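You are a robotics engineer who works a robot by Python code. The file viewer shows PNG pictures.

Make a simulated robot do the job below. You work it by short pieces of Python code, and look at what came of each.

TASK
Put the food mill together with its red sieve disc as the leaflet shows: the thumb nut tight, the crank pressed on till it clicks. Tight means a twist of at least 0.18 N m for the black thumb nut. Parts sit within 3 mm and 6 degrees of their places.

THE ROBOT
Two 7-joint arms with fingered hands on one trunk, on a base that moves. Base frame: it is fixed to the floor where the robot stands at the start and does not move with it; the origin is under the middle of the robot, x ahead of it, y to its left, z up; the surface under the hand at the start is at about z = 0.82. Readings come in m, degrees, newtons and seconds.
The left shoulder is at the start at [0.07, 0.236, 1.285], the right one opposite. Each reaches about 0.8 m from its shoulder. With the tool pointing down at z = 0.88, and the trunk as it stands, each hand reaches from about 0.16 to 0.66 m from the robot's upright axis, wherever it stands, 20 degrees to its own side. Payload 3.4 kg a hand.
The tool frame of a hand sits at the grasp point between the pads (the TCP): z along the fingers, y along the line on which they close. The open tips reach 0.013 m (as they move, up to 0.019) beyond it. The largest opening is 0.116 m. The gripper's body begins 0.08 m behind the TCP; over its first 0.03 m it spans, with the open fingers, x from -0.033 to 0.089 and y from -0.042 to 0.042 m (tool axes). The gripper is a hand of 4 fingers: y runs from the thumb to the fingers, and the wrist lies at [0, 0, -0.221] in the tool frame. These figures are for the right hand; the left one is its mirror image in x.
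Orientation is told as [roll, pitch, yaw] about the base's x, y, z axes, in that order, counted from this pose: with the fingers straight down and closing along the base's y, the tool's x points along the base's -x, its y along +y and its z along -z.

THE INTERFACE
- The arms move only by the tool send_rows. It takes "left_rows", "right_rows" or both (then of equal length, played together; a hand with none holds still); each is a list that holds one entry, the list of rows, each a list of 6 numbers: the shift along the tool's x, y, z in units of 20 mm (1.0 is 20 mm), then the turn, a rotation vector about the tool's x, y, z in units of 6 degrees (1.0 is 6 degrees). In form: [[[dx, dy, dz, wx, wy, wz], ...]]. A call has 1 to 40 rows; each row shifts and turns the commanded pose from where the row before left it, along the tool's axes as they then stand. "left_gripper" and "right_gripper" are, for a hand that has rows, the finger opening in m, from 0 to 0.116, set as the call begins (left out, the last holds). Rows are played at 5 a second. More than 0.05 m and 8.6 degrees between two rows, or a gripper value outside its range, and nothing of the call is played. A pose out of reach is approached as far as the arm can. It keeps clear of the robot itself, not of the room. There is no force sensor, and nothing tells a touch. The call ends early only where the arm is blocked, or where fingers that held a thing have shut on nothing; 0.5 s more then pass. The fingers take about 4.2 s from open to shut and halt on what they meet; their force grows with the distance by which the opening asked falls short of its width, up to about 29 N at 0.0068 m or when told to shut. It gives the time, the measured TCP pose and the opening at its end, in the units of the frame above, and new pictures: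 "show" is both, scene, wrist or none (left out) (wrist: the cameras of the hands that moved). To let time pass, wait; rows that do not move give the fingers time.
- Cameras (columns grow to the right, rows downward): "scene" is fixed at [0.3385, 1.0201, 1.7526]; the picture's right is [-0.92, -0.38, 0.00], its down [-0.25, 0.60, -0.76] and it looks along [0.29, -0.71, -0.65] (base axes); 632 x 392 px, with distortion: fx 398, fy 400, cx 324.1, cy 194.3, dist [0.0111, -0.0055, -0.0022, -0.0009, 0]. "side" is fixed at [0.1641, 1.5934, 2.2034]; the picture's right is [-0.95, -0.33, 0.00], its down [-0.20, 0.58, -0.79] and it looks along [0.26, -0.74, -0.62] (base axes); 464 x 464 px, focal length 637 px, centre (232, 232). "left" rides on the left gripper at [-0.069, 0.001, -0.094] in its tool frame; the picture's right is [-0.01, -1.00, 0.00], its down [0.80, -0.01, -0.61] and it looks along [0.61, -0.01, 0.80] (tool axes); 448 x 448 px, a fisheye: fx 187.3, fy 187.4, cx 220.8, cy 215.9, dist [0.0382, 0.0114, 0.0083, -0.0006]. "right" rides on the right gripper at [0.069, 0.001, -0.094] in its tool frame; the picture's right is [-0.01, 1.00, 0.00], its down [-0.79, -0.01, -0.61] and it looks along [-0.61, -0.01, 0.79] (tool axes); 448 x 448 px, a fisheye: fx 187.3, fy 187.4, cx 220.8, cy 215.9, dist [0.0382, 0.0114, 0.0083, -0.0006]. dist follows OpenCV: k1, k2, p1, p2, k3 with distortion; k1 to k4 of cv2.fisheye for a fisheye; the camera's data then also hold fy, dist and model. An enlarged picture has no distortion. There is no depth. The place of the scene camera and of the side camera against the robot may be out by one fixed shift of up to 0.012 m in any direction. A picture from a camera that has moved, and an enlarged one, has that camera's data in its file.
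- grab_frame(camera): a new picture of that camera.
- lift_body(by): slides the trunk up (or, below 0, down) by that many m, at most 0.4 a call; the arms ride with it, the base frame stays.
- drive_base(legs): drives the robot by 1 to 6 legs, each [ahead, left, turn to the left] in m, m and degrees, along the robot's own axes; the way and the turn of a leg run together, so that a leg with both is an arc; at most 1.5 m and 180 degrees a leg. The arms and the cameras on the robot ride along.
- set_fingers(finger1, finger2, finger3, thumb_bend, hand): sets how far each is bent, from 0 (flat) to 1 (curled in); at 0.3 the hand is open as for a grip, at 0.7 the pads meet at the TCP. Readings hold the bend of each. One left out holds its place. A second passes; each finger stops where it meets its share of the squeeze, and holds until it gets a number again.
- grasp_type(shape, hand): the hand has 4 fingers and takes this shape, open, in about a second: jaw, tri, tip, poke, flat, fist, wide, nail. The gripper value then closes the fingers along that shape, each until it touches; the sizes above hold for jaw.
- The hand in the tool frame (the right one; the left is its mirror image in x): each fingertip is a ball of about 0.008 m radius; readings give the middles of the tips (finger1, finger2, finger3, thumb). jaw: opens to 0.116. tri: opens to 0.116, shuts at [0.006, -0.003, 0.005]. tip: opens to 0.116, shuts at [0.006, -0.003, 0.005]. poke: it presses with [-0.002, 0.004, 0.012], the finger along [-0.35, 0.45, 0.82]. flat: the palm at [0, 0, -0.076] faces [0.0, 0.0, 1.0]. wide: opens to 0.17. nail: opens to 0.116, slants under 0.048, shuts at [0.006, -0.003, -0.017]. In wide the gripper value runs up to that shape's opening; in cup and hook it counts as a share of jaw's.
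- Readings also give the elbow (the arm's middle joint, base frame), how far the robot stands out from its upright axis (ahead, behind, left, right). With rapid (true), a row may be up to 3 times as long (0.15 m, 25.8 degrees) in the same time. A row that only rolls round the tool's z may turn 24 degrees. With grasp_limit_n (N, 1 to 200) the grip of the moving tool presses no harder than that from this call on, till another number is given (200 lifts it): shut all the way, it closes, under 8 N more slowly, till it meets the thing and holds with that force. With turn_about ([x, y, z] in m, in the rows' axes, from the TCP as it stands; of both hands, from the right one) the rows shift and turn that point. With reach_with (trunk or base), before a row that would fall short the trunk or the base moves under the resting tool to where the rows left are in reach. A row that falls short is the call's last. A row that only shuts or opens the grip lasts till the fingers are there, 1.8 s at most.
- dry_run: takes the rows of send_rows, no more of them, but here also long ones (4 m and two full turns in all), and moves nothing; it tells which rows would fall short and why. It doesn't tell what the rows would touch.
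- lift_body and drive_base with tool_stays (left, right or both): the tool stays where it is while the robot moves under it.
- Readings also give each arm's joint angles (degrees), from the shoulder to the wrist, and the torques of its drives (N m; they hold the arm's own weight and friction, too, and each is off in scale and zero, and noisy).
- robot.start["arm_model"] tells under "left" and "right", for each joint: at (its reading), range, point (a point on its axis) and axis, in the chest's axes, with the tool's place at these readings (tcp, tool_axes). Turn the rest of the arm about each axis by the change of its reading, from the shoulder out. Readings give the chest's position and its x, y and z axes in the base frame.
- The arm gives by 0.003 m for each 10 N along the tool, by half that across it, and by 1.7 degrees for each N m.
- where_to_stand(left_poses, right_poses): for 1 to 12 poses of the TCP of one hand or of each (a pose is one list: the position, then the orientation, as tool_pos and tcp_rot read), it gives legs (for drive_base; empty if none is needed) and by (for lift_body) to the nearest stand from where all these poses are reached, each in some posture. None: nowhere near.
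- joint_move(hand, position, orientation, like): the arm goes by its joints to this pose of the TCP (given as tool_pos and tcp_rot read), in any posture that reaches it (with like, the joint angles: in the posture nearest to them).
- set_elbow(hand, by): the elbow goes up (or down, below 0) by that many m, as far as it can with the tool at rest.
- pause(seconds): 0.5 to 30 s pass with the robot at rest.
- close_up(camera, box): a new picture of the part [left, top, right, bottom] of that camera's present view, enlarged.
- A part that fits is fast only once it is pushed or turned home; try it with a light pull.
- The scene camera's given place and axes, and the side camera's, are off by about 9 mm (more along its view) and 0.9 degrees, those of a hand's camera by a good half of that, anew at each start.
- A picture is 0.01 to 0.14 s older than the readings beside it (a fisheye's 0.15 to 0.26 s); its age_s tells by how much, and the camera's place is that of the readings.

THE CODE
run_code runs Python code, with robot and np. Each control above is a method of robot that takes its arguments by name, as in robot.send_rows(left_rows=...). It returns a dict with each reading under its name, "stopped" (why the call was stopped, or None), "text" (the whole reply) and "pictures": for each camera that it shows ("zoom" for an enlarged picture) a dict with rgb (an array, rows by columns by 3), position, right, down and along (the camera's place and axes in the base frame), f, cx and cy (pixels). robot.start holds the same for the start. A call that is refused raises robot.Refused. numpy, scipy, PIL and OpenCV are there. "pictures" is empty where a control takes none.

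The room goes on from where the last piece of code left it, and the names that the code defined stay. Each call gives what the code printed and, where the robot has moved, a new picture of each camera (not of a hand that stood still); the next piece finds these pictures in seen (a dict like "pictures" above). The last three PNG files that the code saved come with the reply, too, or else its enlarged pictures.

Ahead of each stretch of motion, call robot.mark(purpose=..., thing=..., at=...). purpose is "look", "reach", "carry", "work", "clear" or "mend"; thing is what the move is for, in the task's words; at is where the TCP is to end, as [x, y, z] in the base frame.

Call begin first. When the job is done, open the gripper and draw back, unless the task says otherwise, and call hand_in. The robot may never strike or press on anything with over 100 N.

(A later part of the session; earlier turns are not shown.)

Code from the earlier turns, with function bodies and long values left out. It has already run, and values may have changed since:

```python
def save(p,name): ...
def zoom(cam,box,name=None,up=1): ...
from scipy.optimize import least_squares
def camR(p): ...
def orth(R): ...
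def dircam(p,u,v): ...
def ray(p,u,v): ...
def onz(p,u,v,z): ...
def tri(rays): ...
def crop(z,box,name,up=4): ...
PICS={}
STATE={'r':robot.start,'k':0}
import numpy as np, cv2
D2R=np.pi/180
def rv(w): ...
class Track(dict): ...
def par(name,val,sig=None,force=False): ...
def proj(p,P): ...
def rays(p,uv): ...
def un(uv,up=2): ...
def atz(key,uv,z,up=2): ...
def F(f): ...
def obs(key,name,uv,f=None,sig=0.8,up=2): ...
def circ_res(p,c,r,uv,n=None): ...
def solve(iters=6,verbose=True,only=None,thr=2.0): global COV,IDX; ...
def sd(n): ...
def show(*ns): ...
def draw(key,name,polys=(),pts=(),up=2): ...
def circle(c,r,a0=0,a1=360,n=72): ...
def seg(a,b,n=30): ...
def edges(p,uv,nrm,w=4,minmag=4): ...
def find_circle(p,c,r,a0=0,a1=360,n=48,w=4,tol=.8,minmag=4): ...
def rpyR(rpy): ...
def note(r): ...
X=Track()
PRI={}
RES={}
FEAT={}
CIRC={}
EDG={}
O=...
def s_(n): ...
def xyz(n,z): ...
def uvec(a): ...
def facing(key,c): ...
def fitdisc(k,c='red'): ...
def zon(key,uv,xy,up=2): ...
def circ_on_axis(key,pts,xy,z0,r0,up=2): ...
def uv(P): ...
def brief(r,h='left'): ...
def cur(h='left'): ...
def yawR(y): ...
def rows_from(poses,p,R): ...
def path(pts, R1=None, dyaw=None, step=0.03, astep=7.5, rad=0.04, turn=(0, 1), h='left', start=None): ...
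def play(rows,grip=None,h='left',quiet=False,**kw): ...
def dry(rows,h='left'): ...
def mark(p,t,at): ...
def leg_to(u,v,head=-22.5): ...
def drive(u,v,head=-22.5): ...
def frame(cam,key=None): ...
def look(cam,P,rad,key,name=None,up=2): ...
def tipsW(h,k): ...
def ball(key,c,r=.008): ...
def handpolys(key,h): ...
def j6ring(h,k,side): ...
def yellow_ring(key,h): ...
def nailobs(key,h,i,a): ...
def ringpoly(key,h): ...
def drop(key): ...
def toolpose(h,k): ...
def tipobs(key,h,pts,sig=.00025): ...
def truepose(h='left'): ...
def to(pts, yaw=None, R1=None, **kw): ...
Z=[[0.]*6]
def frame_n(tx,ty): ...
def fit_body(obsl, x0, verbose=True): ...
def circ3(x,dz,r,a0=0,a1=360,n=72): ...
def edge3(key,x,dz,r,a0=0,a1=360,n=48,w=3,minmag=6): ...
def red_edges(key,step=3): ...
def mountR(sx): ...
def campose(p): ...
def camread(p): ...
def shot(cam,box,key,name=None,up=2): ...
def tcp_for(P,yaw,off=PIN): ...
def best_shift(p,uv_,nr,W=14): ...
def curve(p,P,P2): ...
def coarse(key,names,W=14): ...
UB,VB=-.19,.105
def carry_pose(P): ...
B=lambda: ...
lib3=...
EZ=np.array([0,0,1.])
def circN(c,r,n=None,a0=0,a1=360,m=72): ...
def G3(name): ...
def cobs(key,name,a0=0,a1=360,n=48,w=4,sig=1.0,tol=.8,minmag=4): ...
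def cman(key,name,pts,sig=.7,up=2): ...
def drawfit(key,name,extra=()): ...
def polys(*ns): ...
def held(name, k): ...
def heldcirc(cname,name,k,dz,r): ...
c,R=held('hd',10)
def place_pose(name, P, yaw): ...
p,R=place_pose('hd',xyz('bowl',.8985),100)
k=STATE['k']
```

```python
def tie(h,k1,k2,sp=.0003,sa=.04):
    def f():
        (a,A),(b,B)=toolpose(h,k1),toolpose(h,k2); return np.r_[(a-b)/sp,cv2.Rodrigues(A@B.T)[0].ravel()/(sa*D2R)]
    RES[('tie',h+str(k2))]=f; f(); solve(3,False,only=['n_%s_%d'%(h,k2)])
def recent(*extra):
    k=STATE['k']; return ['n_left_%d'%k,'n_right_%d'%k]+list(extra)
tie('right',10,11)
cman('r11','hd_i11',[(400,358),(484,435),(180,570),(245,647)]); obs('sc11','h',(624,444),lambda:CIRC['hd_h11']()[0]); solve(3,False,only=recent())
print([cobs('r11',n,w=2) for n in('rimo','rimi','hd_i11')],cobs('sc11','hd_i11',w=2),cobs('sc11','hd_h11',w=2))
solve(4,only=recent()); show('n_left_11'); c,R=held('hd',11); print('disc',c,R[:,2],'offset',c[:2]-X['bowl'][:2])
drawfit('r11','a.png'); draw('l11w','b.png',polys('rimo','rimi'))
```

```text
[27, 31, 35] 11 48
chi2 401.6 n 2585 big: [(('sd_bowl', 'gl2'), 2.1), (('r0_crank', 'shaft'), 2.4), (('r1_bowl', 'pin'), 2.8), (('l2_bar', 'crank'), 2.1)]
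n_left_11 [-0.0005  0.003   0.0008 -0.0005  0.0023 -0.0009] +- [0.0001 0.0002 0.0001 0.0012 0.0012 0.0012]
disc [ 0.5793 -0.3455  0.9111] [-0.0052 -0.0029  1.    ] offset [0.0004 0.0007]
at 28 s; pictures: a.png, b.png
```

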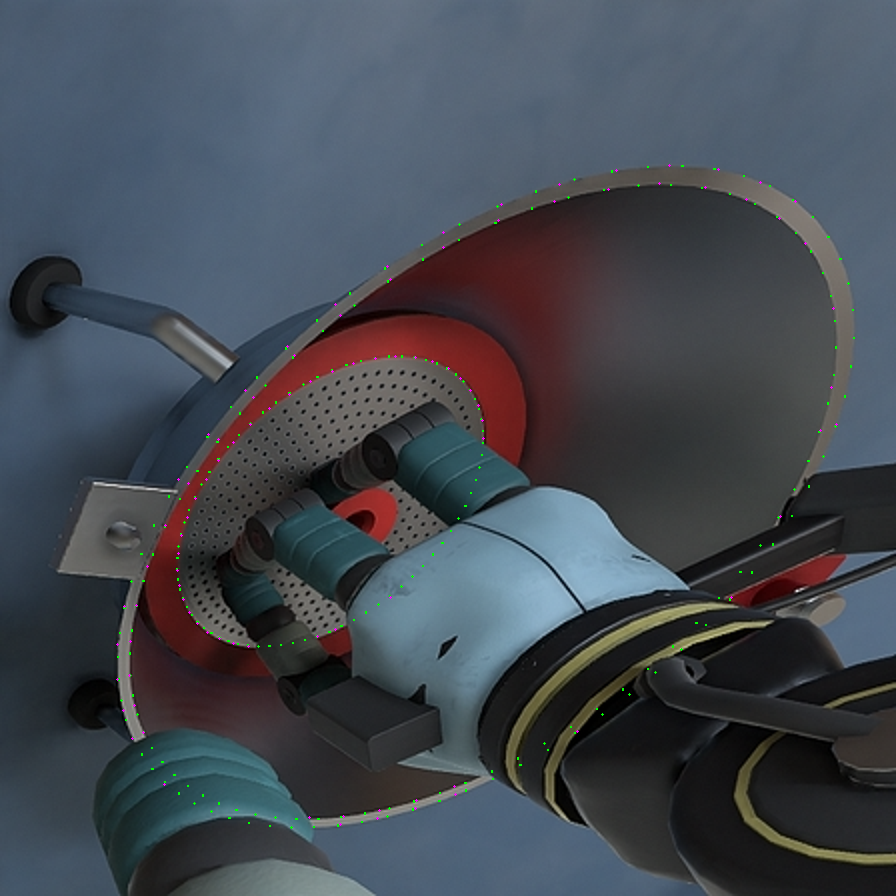

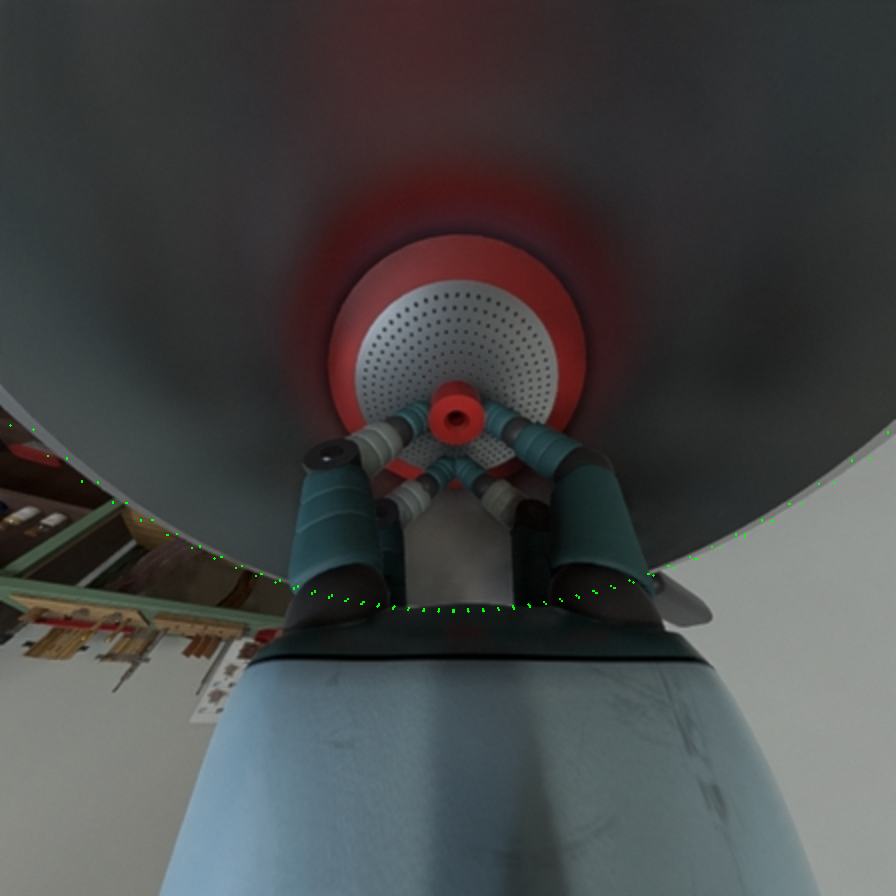

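```python
NS=np.array([.0012]*3+[.11*D2R]*3)
for n in X:
    if n.startswith('n_'): PRI[n]=(np.zeros(6),NS)
p,R=place_pose('hd',xyz('bowl',.8980),100)
r=play(to([p+[0,0,.008],p],R1=R,step=.005)); k=STATE['k']
shot('right',[305,100,395,205],'r12'); look('scene',xyz('bowl',.95),.12,'sc12'); shot('left',[125,55,330,260],'l12')
tie('right',11,12); par('hd2',X['hd'],[.002]*3+[.05]*2)
heldcirc('hd_i12','hd2',12,0,'r_ring'); heldcirc('hd_h12','hd2',12,lambda:s_('z_hub')-s_('z_disc'),'r_hub')
print(cobs('l12','hd_i12',w=5),cobs('l12','hd_h12',w=4)); solve(3,False,only=['hd2']); print(X['hd'],X['hd2'])
par('disc',[*X['bowl'][:2],.8985,0,0],[.003]*3+[.05]*2)
def bodycirc(cname,name,dz,r):
    def g():
        x=X[name]; n=rv([x[3],x[4],0])[:,2]; return x[:3]+(dz() if callable(dz) else dz)*n,(s_(r) if isinstance(r,str) else r),n
    CIRC[cname]=g
hh=lambda:s_('z_hub')-s_('z_disc')
bodycirc('d_i','disc',0,'r_ring'); bodycirc('d_o','disc',0,'r_disc'); bodycirc('d_h','disc',hh,'r_hub'); bodycirc('d_c','disc',hh,'r_ch')
draw('r12','a.png',polys('d_i','d_h','rimo')); draw('sc12','b.png',polys('d_i','d_h','rimo')); drawfit('l12','c.png')
```

```text
t 29.6 stop None pos [ 0.5832 -0.3648  0.9135] rot [0.2, 0.2, 100.0] open 0.0143 base [0.0221, -0.2212, -22.7] chest z 1.2862
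  q [61.7, 8.7, -64.9, 52.2, -124.0, 87.3, 70.4] tau [15.06, -0.7, 2.69, 2.47, -0.01, 0.04, -0.06] elbow [0.4105, -0.1106, 1.1638]
  tips [[-0.0186, 0.019, 0.0042], [0.0182, 0.0052, 0.0022], [0.0186, -0.0054, 0.0035], [-0.0191, -0.0169, 0.0037]] [0.62, 0.72, 0.72, 0.63]
35 46
[-0.0194  0.0008  0.0158 -0.0008 -0.002 ] [-0.0194  0.0007  0.0158  0.0038 -0.0021]
at 30 s; pictures: scene, left, side, a.png, b.png, c.png
```

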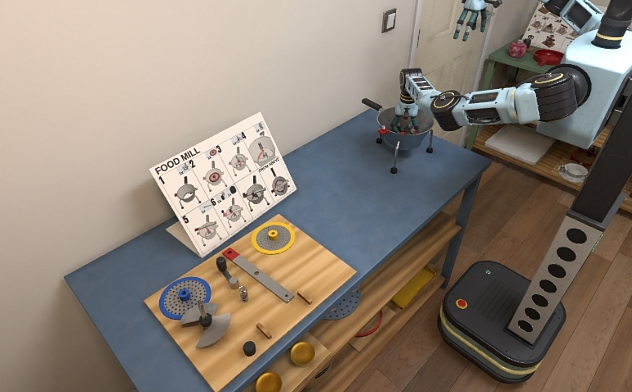

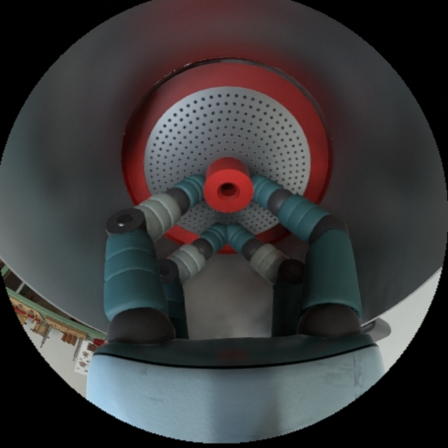

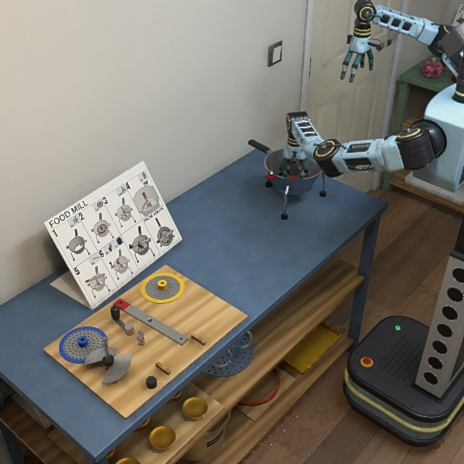

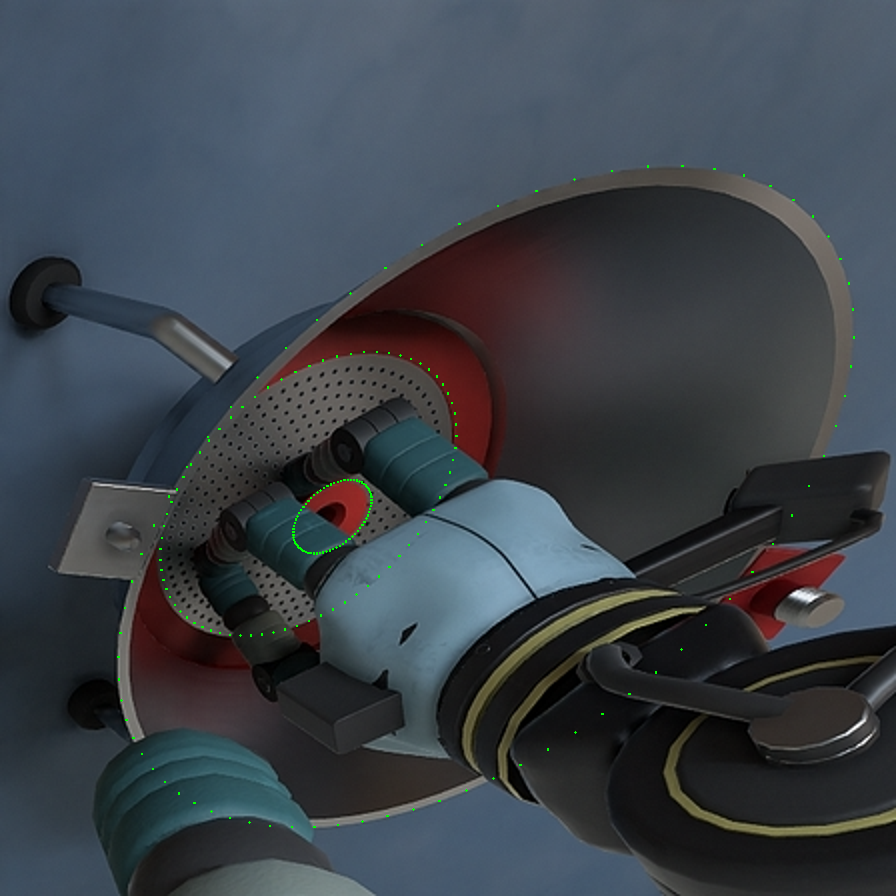

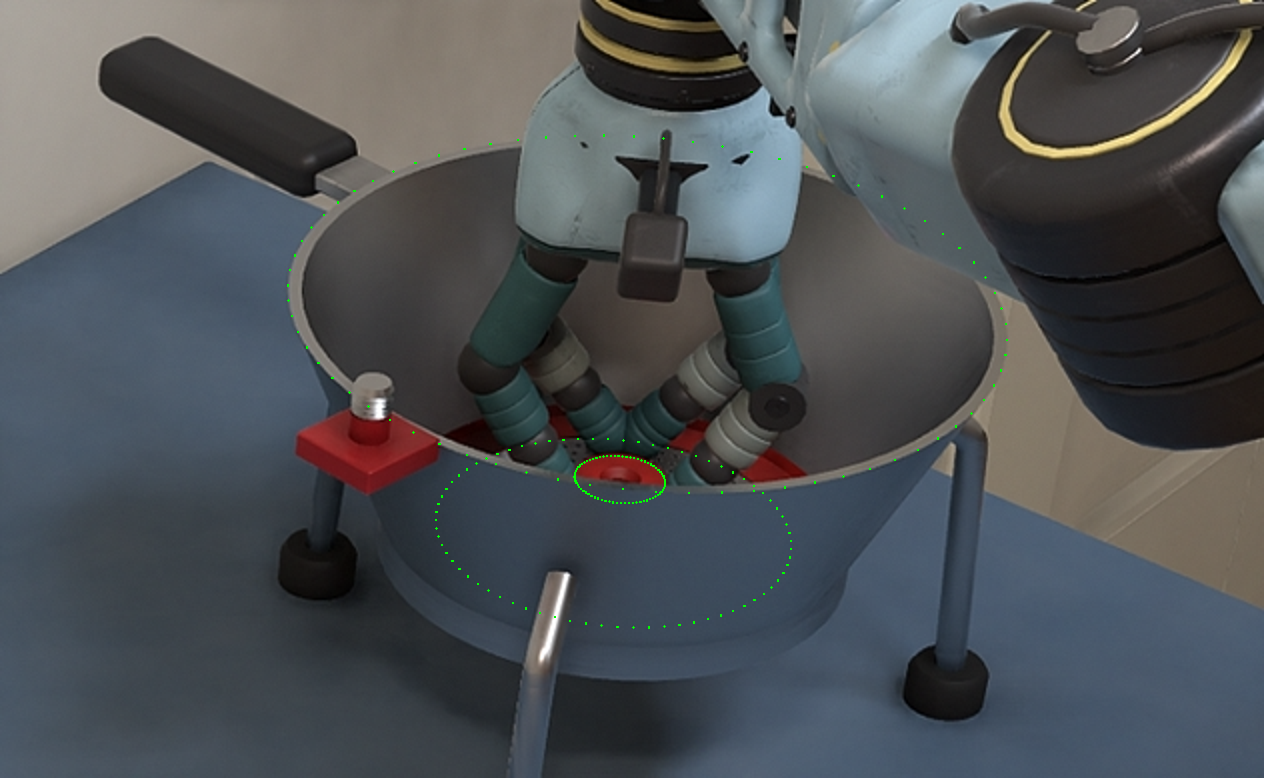

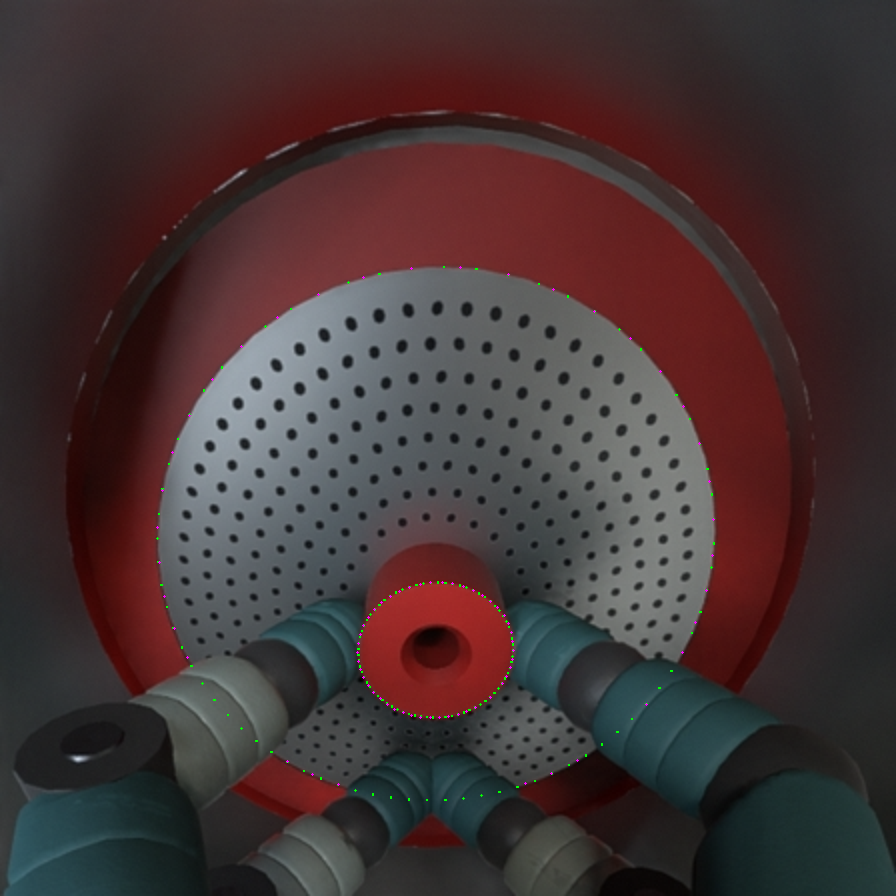

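```python
t,R=cur(); mark('clear','red sieve disc',t+[0,0,.145])
def rel(d,step=.025,**kw):
    t,R=cur(); return path([t+np.array(x) for x in np.atleast_2d(d)],step=step,**kw)
r=play(Z,.042,quiet=True); r=play(rel([0,0,.145])); k=STATE['k']; print(k)
shot('right',[305,100,395,205],'r14'); look('scene',xyz('bowl',.95),.12,'sc14'); look('left',xyz('bowl',.9),.075,'l14'); shot('left',[100,15,350,265],'l14w')
tie('right',12,14)
draw('r14','a.png',polys('d_i','d_h','rimo')); draw('l14w','b.png',polys('d_i','d_h','rimo','rimi','stud','pin')); draw('l14','c.png',polys('d_i','d_h','d_o'))
```

```text
t 32.9 stop None pos [ 0.5815 -0.3632  1.0585] rot [0.2, 0.2, 100.0] open 0.0423 base [0.0221, -0.2212, -22.6] chest z 1.2852
  q [71.9, 12.0, -58.4, 64.0, -119.0, 105.1, 75.4] tau [15.52, -1.26, 3.24, 2.0, -0.02, 0.09, -0.06] elbow [0.4333, -0.0995, 1.2167]
  tips [[-0.0188, 0.0289, 0.0044], [0.0188, 0.0292, 0.0051], [0.0186, -0.0294, 0.0053], [-0.0188, -0.0292, 0.0054]] [0.55, 0.56, 0.56, 0.55]
14
at 33 s; pictures: scene, left, side, a.png, b.png, c.png
```

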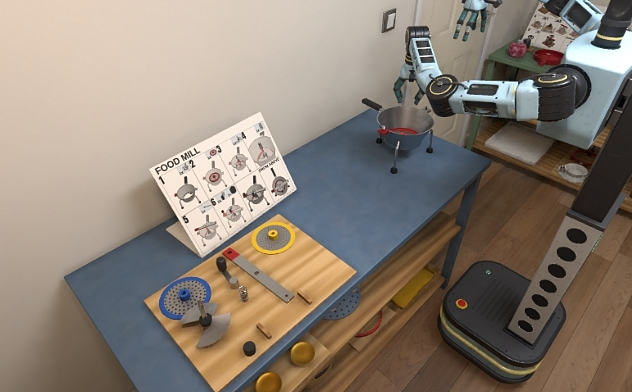

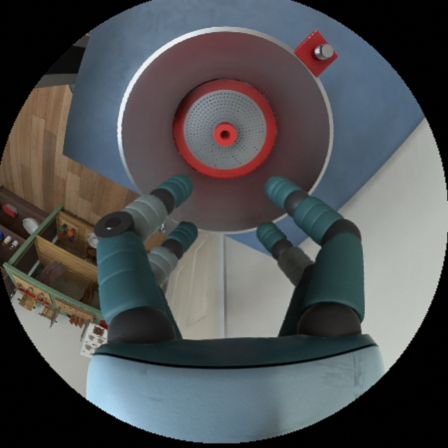

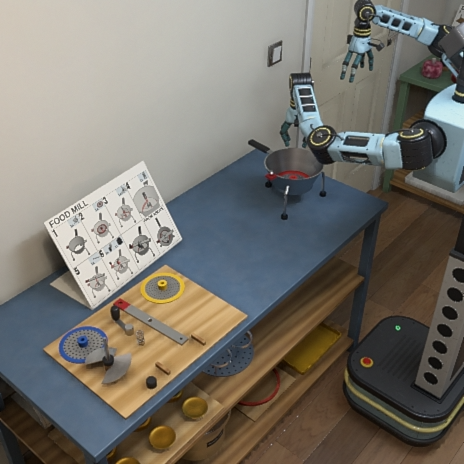

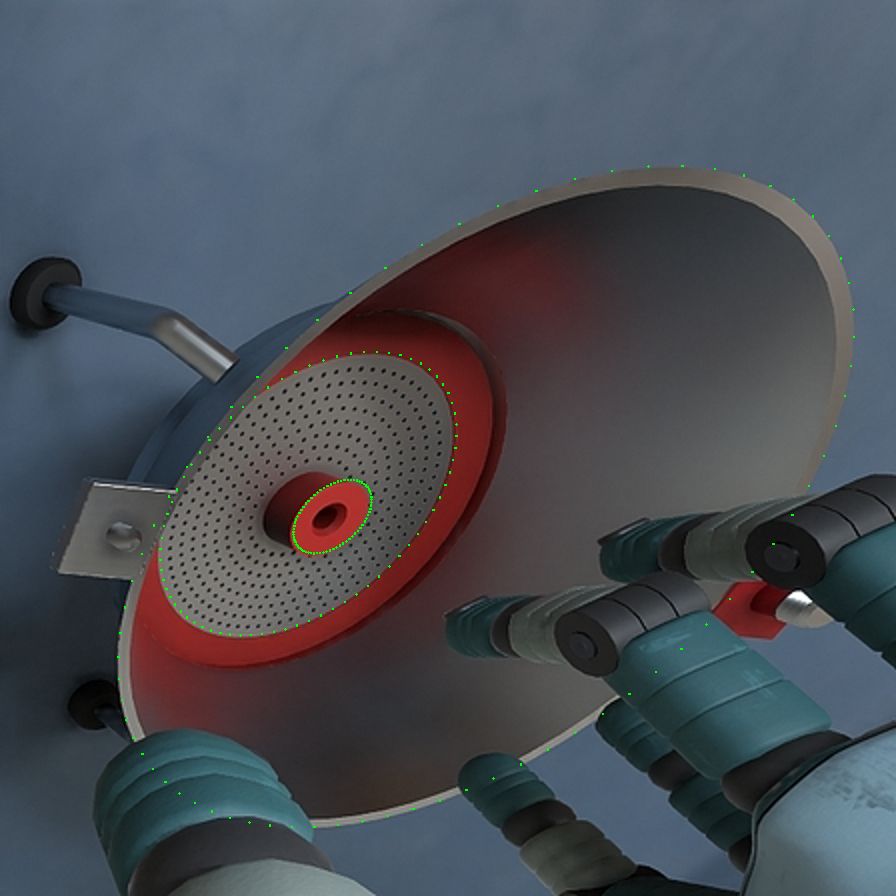

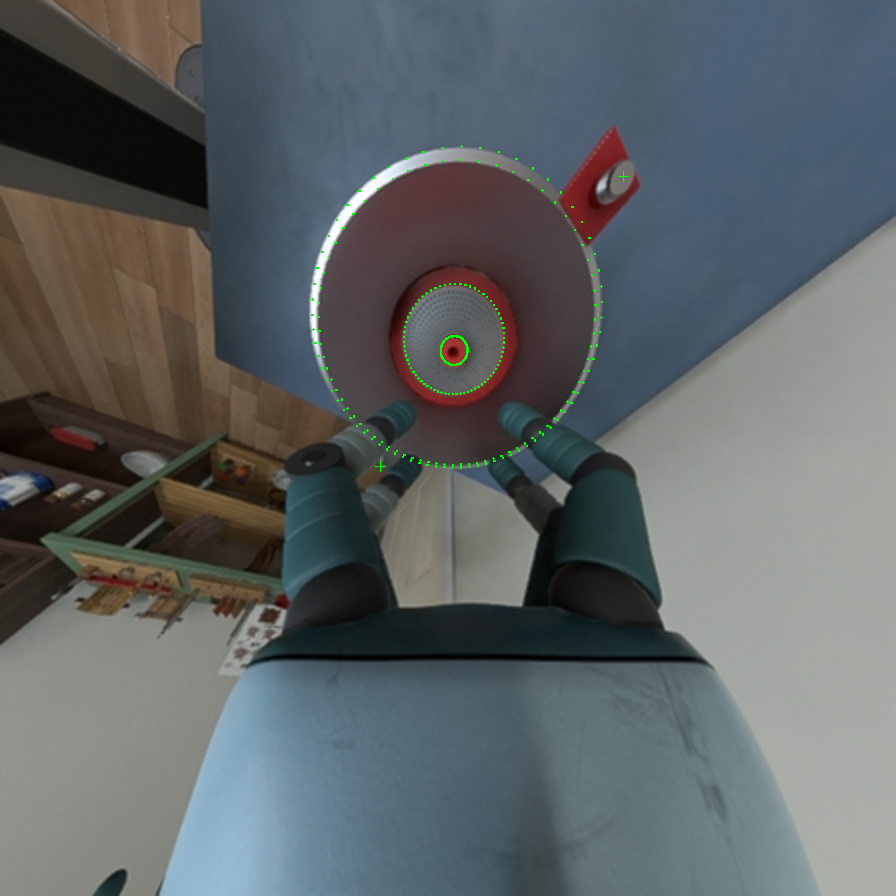

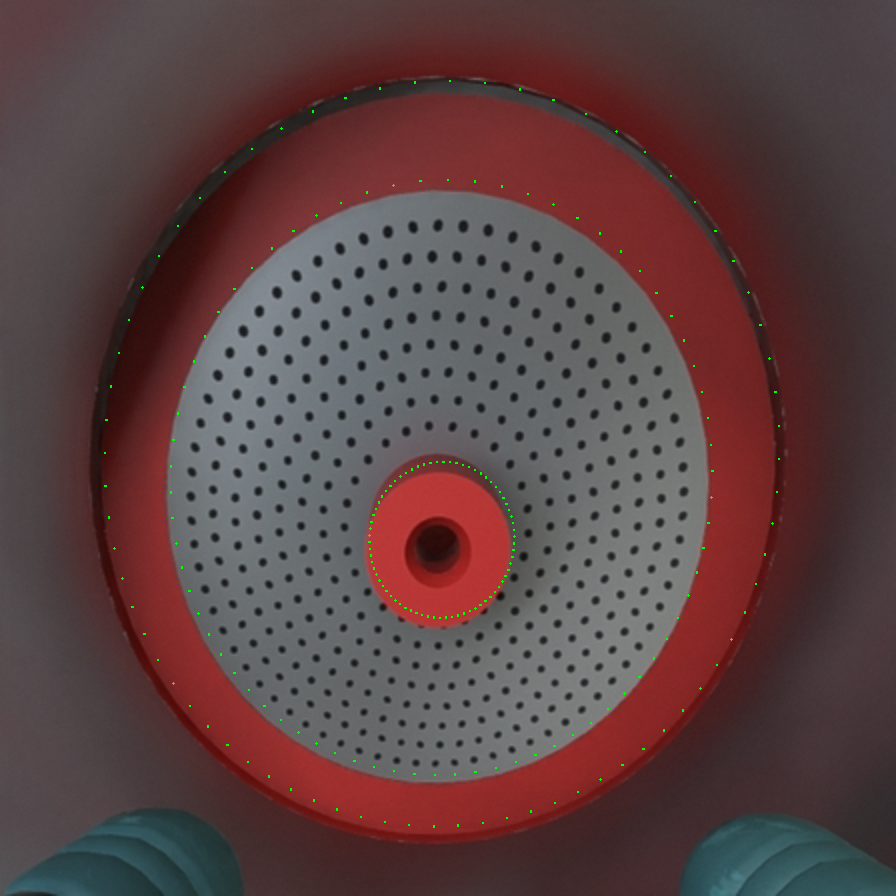

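```python
print(coarse('l14',['d_i','d_h'])); look('left',FEAT['stud']()-[0,0,.01],.022,'l14s'); look('left',FEAT['pin']()-[0,0,.007],.03,'l14p'); shot('left',[118,25,335,240],'l14r'); print(PICS['l14s']['f'],PICS['l14r']['f'])
par('r_stud',.0048,.002); CIRC['c_stud']=lambda:(FEAT['stud'](),s_('r_stud'))
for it in range(2):
    print([cobs(k,n,w=2.5) for k in('l14','r14') for n in('d_i','d_h')],cobs('l14','d_c',w=2,n=20),[cobs(k,n,w=1.8) for k in('l14r','r14') for n in('rimo','rimi')],cobs('sc14','d_i',w=2))
    solve(3,it,only=recent('disc') if it==0 else None)
show('disc','bowl','z_stud','L')
draw('l14s','a.png',polys('c_stud','rl1','rl2','rl3')+[circle(FEAT['stud']()*[1,1,0]+[0,0,s_('z_rim')],.006)]); draw('l14p','b.png',polys('pin')+[circle(FEAT['pin']()*[1,1,0]+[0,0,s_('z_rim')],.0035)])
```

```text
Traceback (most recent call last):
  File "code38", line 2, in <module>
    print(coarse('l14',['d_i','d_h'])); look('left',FEAT['stud']()-[0,0,.01],.022,'l14s'); look('left',FEAT['pin']()-[0,0,.007],.03,'l14p'); shot('left',[118,25,335,240],'l14r'); print(PICS['l14s']['f'],PICS['l14r']['f'])
          ~~~~~~^^^^^^^^^^^^^^^^^^^^^
  File "code29", line 14, in coarse
    p=PICS[key]; cs=[curve(p,circle(*CIRC[n]()),circle(*CIRC[n](),.1,360.1)) for n in names]
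                             ~~~~~~^^^^^^^^^^^^
ValueError: The truth value of an array with more than one element is ambiguous. Use a.any() or a.all()
at 33 s; pictures: none, as the robot has not moved
```

```python
def coarse(key,names,W=14,free=None):
    p=PICS[key]; cs=[curve(p,circN(*G3(n)),circN(*G3(n),.1,360.1)) for n in names]
    s=best_shift(p,np.concatenate([c[0] for c in cs]),np.concatenate([c[1] for c in cs]),W); u=proj(p,CIRC[names[0]]()[0])[0]+s
    RES[(key,'coarse')]=lambda:(proj(p,CIRC[names[0]]()[0])[0]-u)/.5
    solve(3,False,only=free or ['n_%s_%d'%(p['cam'],p['k'])]); del RES[(key,'coarse')]; return s
print(coarse('l14',['d_i','d_h'])); look('left',FEAT['stud']()-[0,0,.01],.022,'l14s'); look('left',FEAT['pin']()-[0,0,.007],.03,'l14p'); shot('left',[118,25,335,240],'l14r'); print(PICS['l14s']['f'],PICS['l14r']['f'])
par('r_stud',.0048,.002); CIRC['c_stud']=lambda:(FEAT['stud'](),s_('r_stud'))
for it in range(2):
    print([cobs(k,n,w=2.5) for k in('l14','r14') for n in('d_i','d_h')],cobs('l14','d_c',w=2,n=20),[cobs(k,n,w=1.8) for k in('l14r','r14') for n in('rimo','rimi')],cobs('sc14','d_i',w=2))
    solve(3,it,only=recent('disc') if it==0 else None)
show('disc','bowl','z_stud','L')
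draw('l14s','a.png',polys('c_stud','rl1','rl2','rl3')+[circle(FEAT['stud']()*[1,1,0]+[0,0,s_('z_rim')],.006)]); draw('l14p','b.png',polys('pin')+[circle(FEAT['pin']()*[1,1,0]+[0,0,s_('z_rim')],.0035)])
```

```text
[-2.  5.]
584.3 235.6
[48, 46, 42, 48] 20 [28, 32, 32, 35] 13
[48, 46, 42, 48] 20 [37, 39, 32, 34] 13
chi2 421.8 n 3061 big: [(('sd_bowl', 'gl2'), 2.1), (('r0_crank', 'shaft'), 2.4), (('r1_bowl', 'pin'), 2.8), (('l2_bar', 'crank'), 2.1)]
disc [ 0.5792 -0.3475  0.898  -0.0012  0.003 ] +- [0.0009 0.001  0.0006 0.0026 0.003 ]
bowl [ 0.5789 -0.3467  1.0724] +- [0.0009 0.001  0.0024]
z_stud [0.9977] +- [0.0006]
L [0.1203] +- [0.0001]
at 33 s; pictures: a.png, b.png
```

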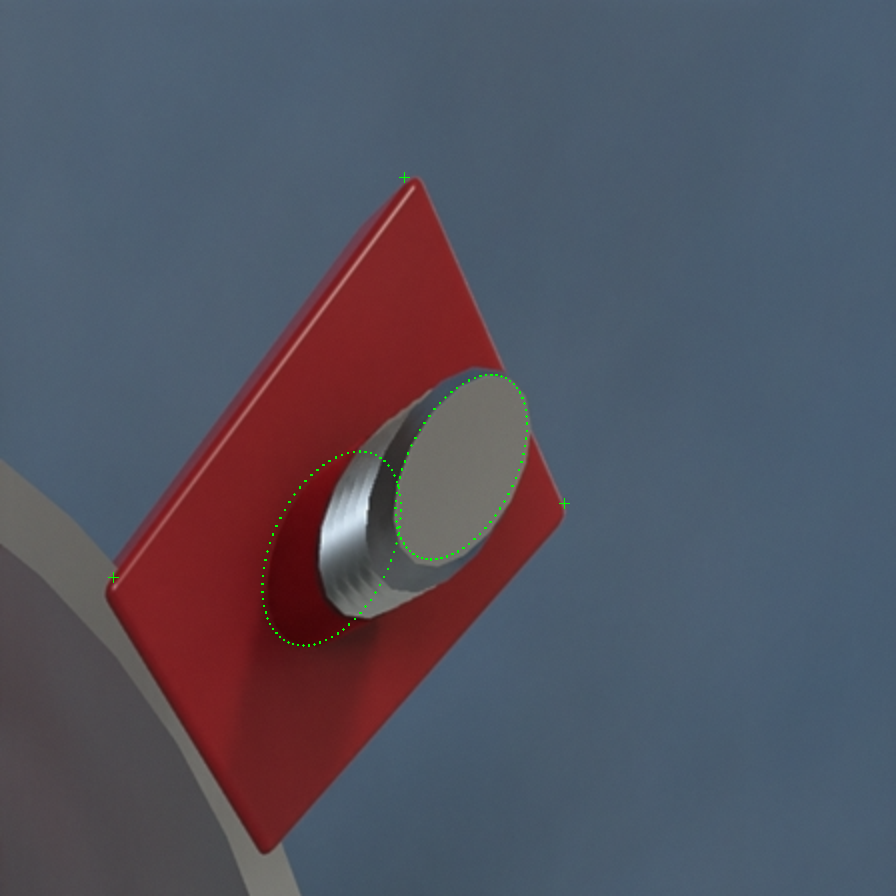

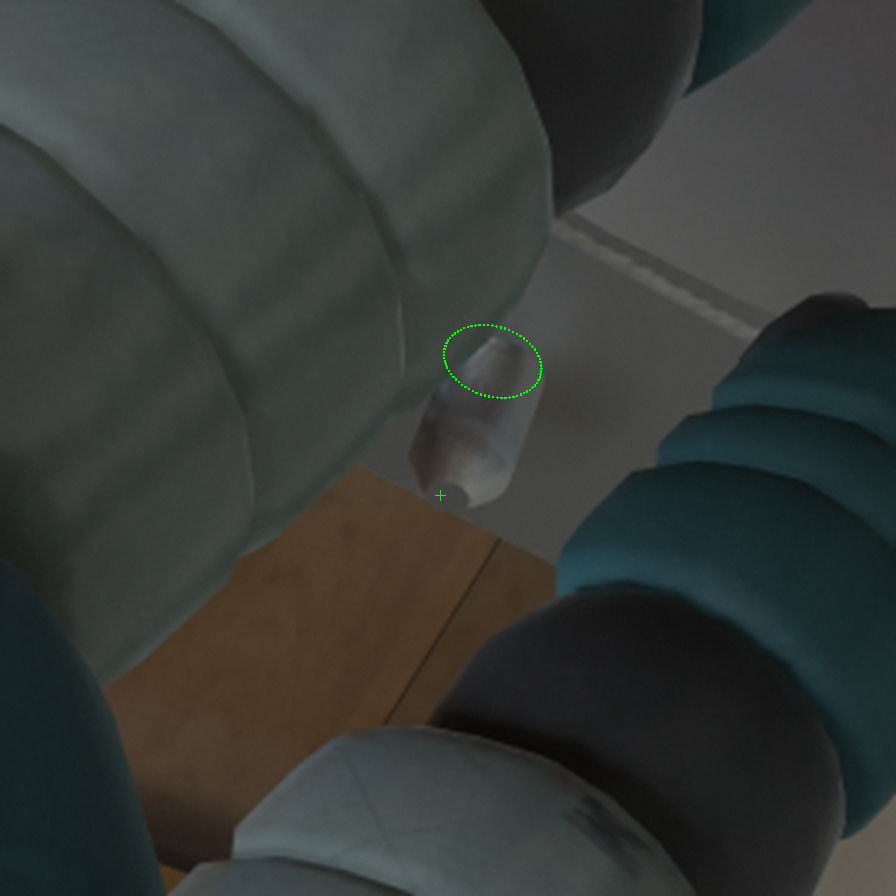

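```python
print(cobs('l14s','c_stud',w=3,n=24,sig=1.5)); obs('l14p','pin',(447,498),sig=1.5)
for k in('sd_bowl','sc_bowl','r1_bowl','r0_bowl'): obs(k,'pin',{'sd_bowl':(745,162),'sc_bowl':(851,131),'r1_bowl':(96,520),'r0_bowl':(144,421)}[k],sig=2)
for k in list(RES):
    if k[1] in('gl2','rl1','rl2','rl3','gl1'): del RES[k]
solve(3); show('bowl','z_stud','z_pin','r_stud','shaft','spring','crank','nut','bar','z_bar')
g=tcp_for(xyz('shaft',.90),105); mark('reach','paddle',g)
r=drive(.35,.105)
rows=to([g*[1,1,0]+[0,0,1.03],g*[1,1,0]+[0,0,.985]],105,step=.04,rad=.05); dry(rows)
r=play(rows); k=STATE['k']; print(k)
look('left',xyz('shaft',.9),.06,'l16'); 
par('z_ph',.868,.01); par('r_ph',.015,.003); par('r_st',.0036,.002); par('r_sh',.0058,.002); par('z_sho',.933,.01)
CIRC['p_top']=lambda:(X['shaft'],s_('r_st')); CIRC['p_hub']=lambda:(xyz('shaft',s_('z_ph')),s_('r_ph')); CIRC['p_base']=lambda:(xyz('shaft',s_('z_ph')),s_('r_sh')); CIRC['p_sho']=lambda:(xyz('shaft',s_('z_sho')),s_('r_sh'))
draw('l16','a.png',polys('p_top','p_hub','p_base','p_sho','t1','t2','t3','t4'))
```

```text
22
chi2 360.5 n 3039 big: [(('r0_crank', 'shaft'), 2.4), (('l2_bar', 'crank'), 2.2)]
bowl [ 0.5791 -0.3469  1.0726] +- [0.0009 0.001  0.0026]
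z_stud [0.9977] +- [0.0005]
z_pin [0.993] +- [0.0006]
r_stud [0.005] +- [0.]
shaft [0.8495 0.6008 0.9464] +- [0.0009 0.001  0.0006]
spring [0.8047 0.4948 0.8734] +- [0.0009 0.001  0.0007]
crank [0.8538 0.4667 0.8552] +- [0.0009 0.001  0.0006]
nut [0.7162 0.6181 0.8501] +- [0.0009 0.001  0.0006]
bar [ 0.8157  0.409  -0.318 ] +- [0.0008 0.001  0.0014]
z_bar [0.8368] +- [0.0006]
leg [-0.0009  0.5459  0.    ] uv [0.3595 0.1045]
t 36.4 stop None pos [0.7958 0.1491 1.0585] rot [0.1, -0.1, 99.6] open 0.0423 base [0.2342, 0.2921, -23.0] chest z 1.2851
  q [71.9, 12.0, -58.4, 63.9, -119.0, 105.2, 75.4] tau [15.98, -1.13, 3.1, 1.96, 0.0, 0.01, -0.05] elbow [0.6497, 0.414, 1.2155]
  tips [[-0.0188, 0.0289, 0.0044], [0.0188, 0.0292, 0.0051], [0.0186, -0.0294, 0.0053], [-0.0188, -0.0292, 0.0054]] [0.55, 0.56, 0.56, 0.55]
14 rows: every row is in reach
left fingertips at the last pose, as now bent (base frame): [[0.821, 0.595, 0.978], [0.831, 0.558, 0.978], [0.887, 0.573, 0.978], [0.877, 0.61, 0.978]]
t 40.4 stop None pos [0.8554 0.5834 0.9829] rot [-0.1, 0.0, 105.0] open 0.0423 base [0.2342, 0.2921, -23.0] chest z 1.2851
  q [50.4, 75.0, -55.3, 81.1, -98.8, 84.6, 41.3] tau [9.75, 6.48, 4.15, -0.37, -0.05, 0.08, 0.02] elbow [0.5695, 0.6901, 1.2355]
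  tips [[-0.0188, 0.0289, 0.0044], [0.0188, 0.0292, 0.0051], [0.0186, -0.0294, 0.0053], [-0.0188, -0.0292, 0.0054]] [0.55, 0.56, 0.56, 0.55]
16
at 40 s; pictures: scene, right, left, side, a.png
```

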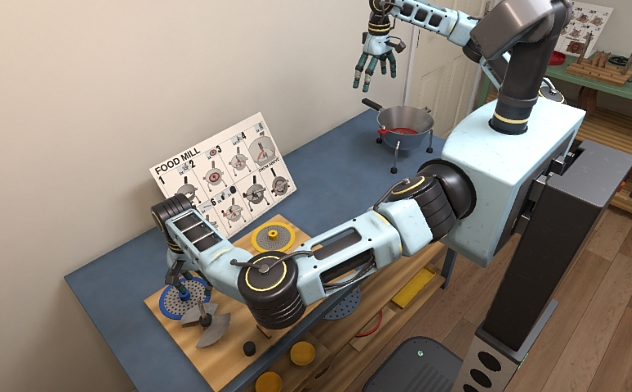

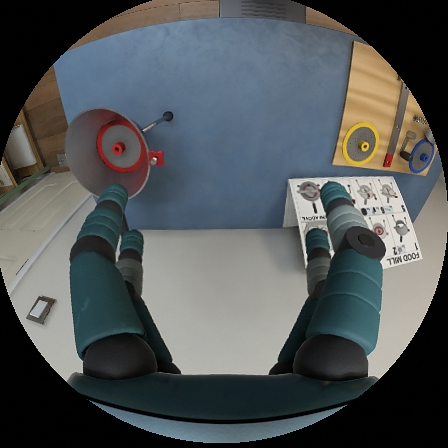

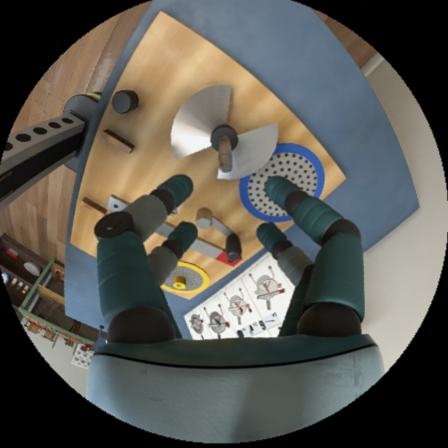

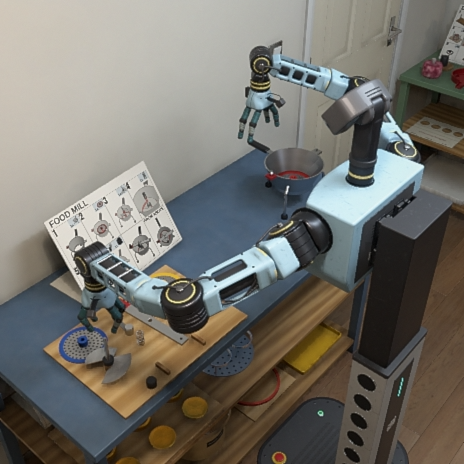

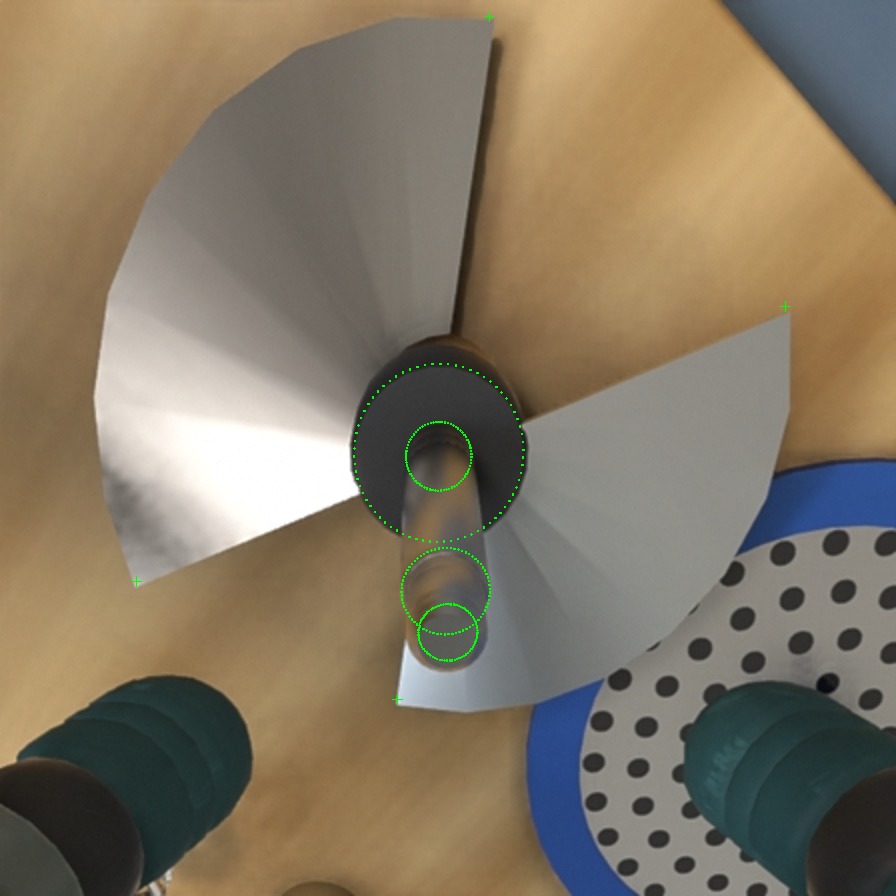

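```python
par('pad0',[*X['shaft'][:2],.867,0,0,0],[.01,.01,1e-6,.01,.01,1e-6]); par('p_lo',X['t1']-X['pad0'][:3],.01); par('p_hi',X['t2']-X['pad0'][:3],.01); par('p_h',.0795,.01)
PADP={'t1':lambda:X['p_lo'],'t3':lambda:X['p_lo']*[-1,-1,1],'t2':lambda:X['p_hi'],'t4':lambda:X['p_hi']*[-1,-1,1],'shaft':lambda:EZ*s_('p_h')}
def body(name): x=X[name]; return x[:3],rv([x[3],x[4],0])@rv([0,0,x[5] if len(x)>5 else 0])
def onbody(bf,pf):
    def f():
        c,R=bf(); return c+R@pf()
    return f
for n in PADP: FEAT[n]=onbody(lambda:body('pad0'),PADP[n])
OP={k:{n:a for n,a in d.items() if n in PADP} for k,d in O.items()}
OP['r0_crank']=dict(t1=(190,544),t4=(467,682),t2=(477,464)); del RES[('r0_crank','shaft')]
OP['l1_parts']=dict(t1=(601,495),t4=(330,472),t3=(483,650),t2=(627,649),shaft=(292,520)); OP['l16']=dict(t3=(494,20),t4=(790,313),t2=(138,587),t1=(397,706),shaft=(447,637))
for k,d in OP.items():
    for n,a in d.items(): obs(k,n,a)
solve(3,False,only=recent('pad0','p_lo','p_hi','p_h'))
look('left',xyz('blue',.835),.075,'l16b'); print(coarse('l16b',['blue_i','blue_o'],5),cobs('l16b','blue_i',w=2),cobs('l16b','blue_o',w=2))
look('left',X['nut'],.03,'l16n'); look('left',(X['crank']+X['knob'])/2,.06,'l16c')
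solve(3); show('pad0','p_lo','p_hi','p_h','b_3','n_left_16')
draw('l16n','b.png',polys('nut')); draw('l16c','c.png',polys('crank','knob','c_bh1'))
g=tcp_for(body('pad0')[0]+body('pad0')[1]@[0,0,.033],105)
r=play(to([g+[0,0,.05],g],105,step=.018),.03); k=STATE['k']
shot('left',[125,65,335,275],'l17'); draw('l17','a.png',polys(*PADP)+[ball('l17',c) for c in tipsW('left',k)])
```

```text
[0. 0.] 29 29
chi2 369.2 n 3111 big: [(('l2_bar', 'crank'), 2.2)]
pad0 [ 0.8494  0.6005  0.867  -0.0042 -0.0039  0.    ] +- [0.0009 0.001  0.     0.0023 0.0022 0.    ]
p_lo [ 0.0082 -0.0617 -0.03  ] +- [0.0002 0.0002 0.0006]
p_hi [-0.0493 -0.0377 -0.0009] +- [0.0001 0.0001 0.0006]
p_h [0.08] +- [0.0007]
b_3 [ 0.0004 -0.0008  0.0008] +- [0.0012 0.0016 0.0021]
n_left_16 [-0.0003  0.0003 -0.0011  0.0006  0.0021  0.0006] +- [0.0008 0.0008 0.0004 0.0011 0.0011 0.0012]
t 42.0 stop None pos [0.8536 0.5823 0.906 ] rot [0.0, 0.0, 105.0] open 0.0295 base [0.2342, 0.2921, -23.0] chest z 1.2851
  q [44.4, 70.1, -58.1, 74.8, -100.9, 75.0, 39.8] tau [8.83, 7.98, 3.77, 0.46, -0.02, -0.03, 0.02] elbow [0.5732, 0.6774, 1.2124]
  tips [[-0.0185, 0.0229, 0.0044], [0.0197, 0.0228, 0.0046], [0.0187, -0.0233, 0.0047], [-0.0185, -0.0227, 0.005]] [0.6, 0.6, 0.6, 0.6]
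at 42 s; pictures: scene, left, side, b.png, c.png, a.png
```

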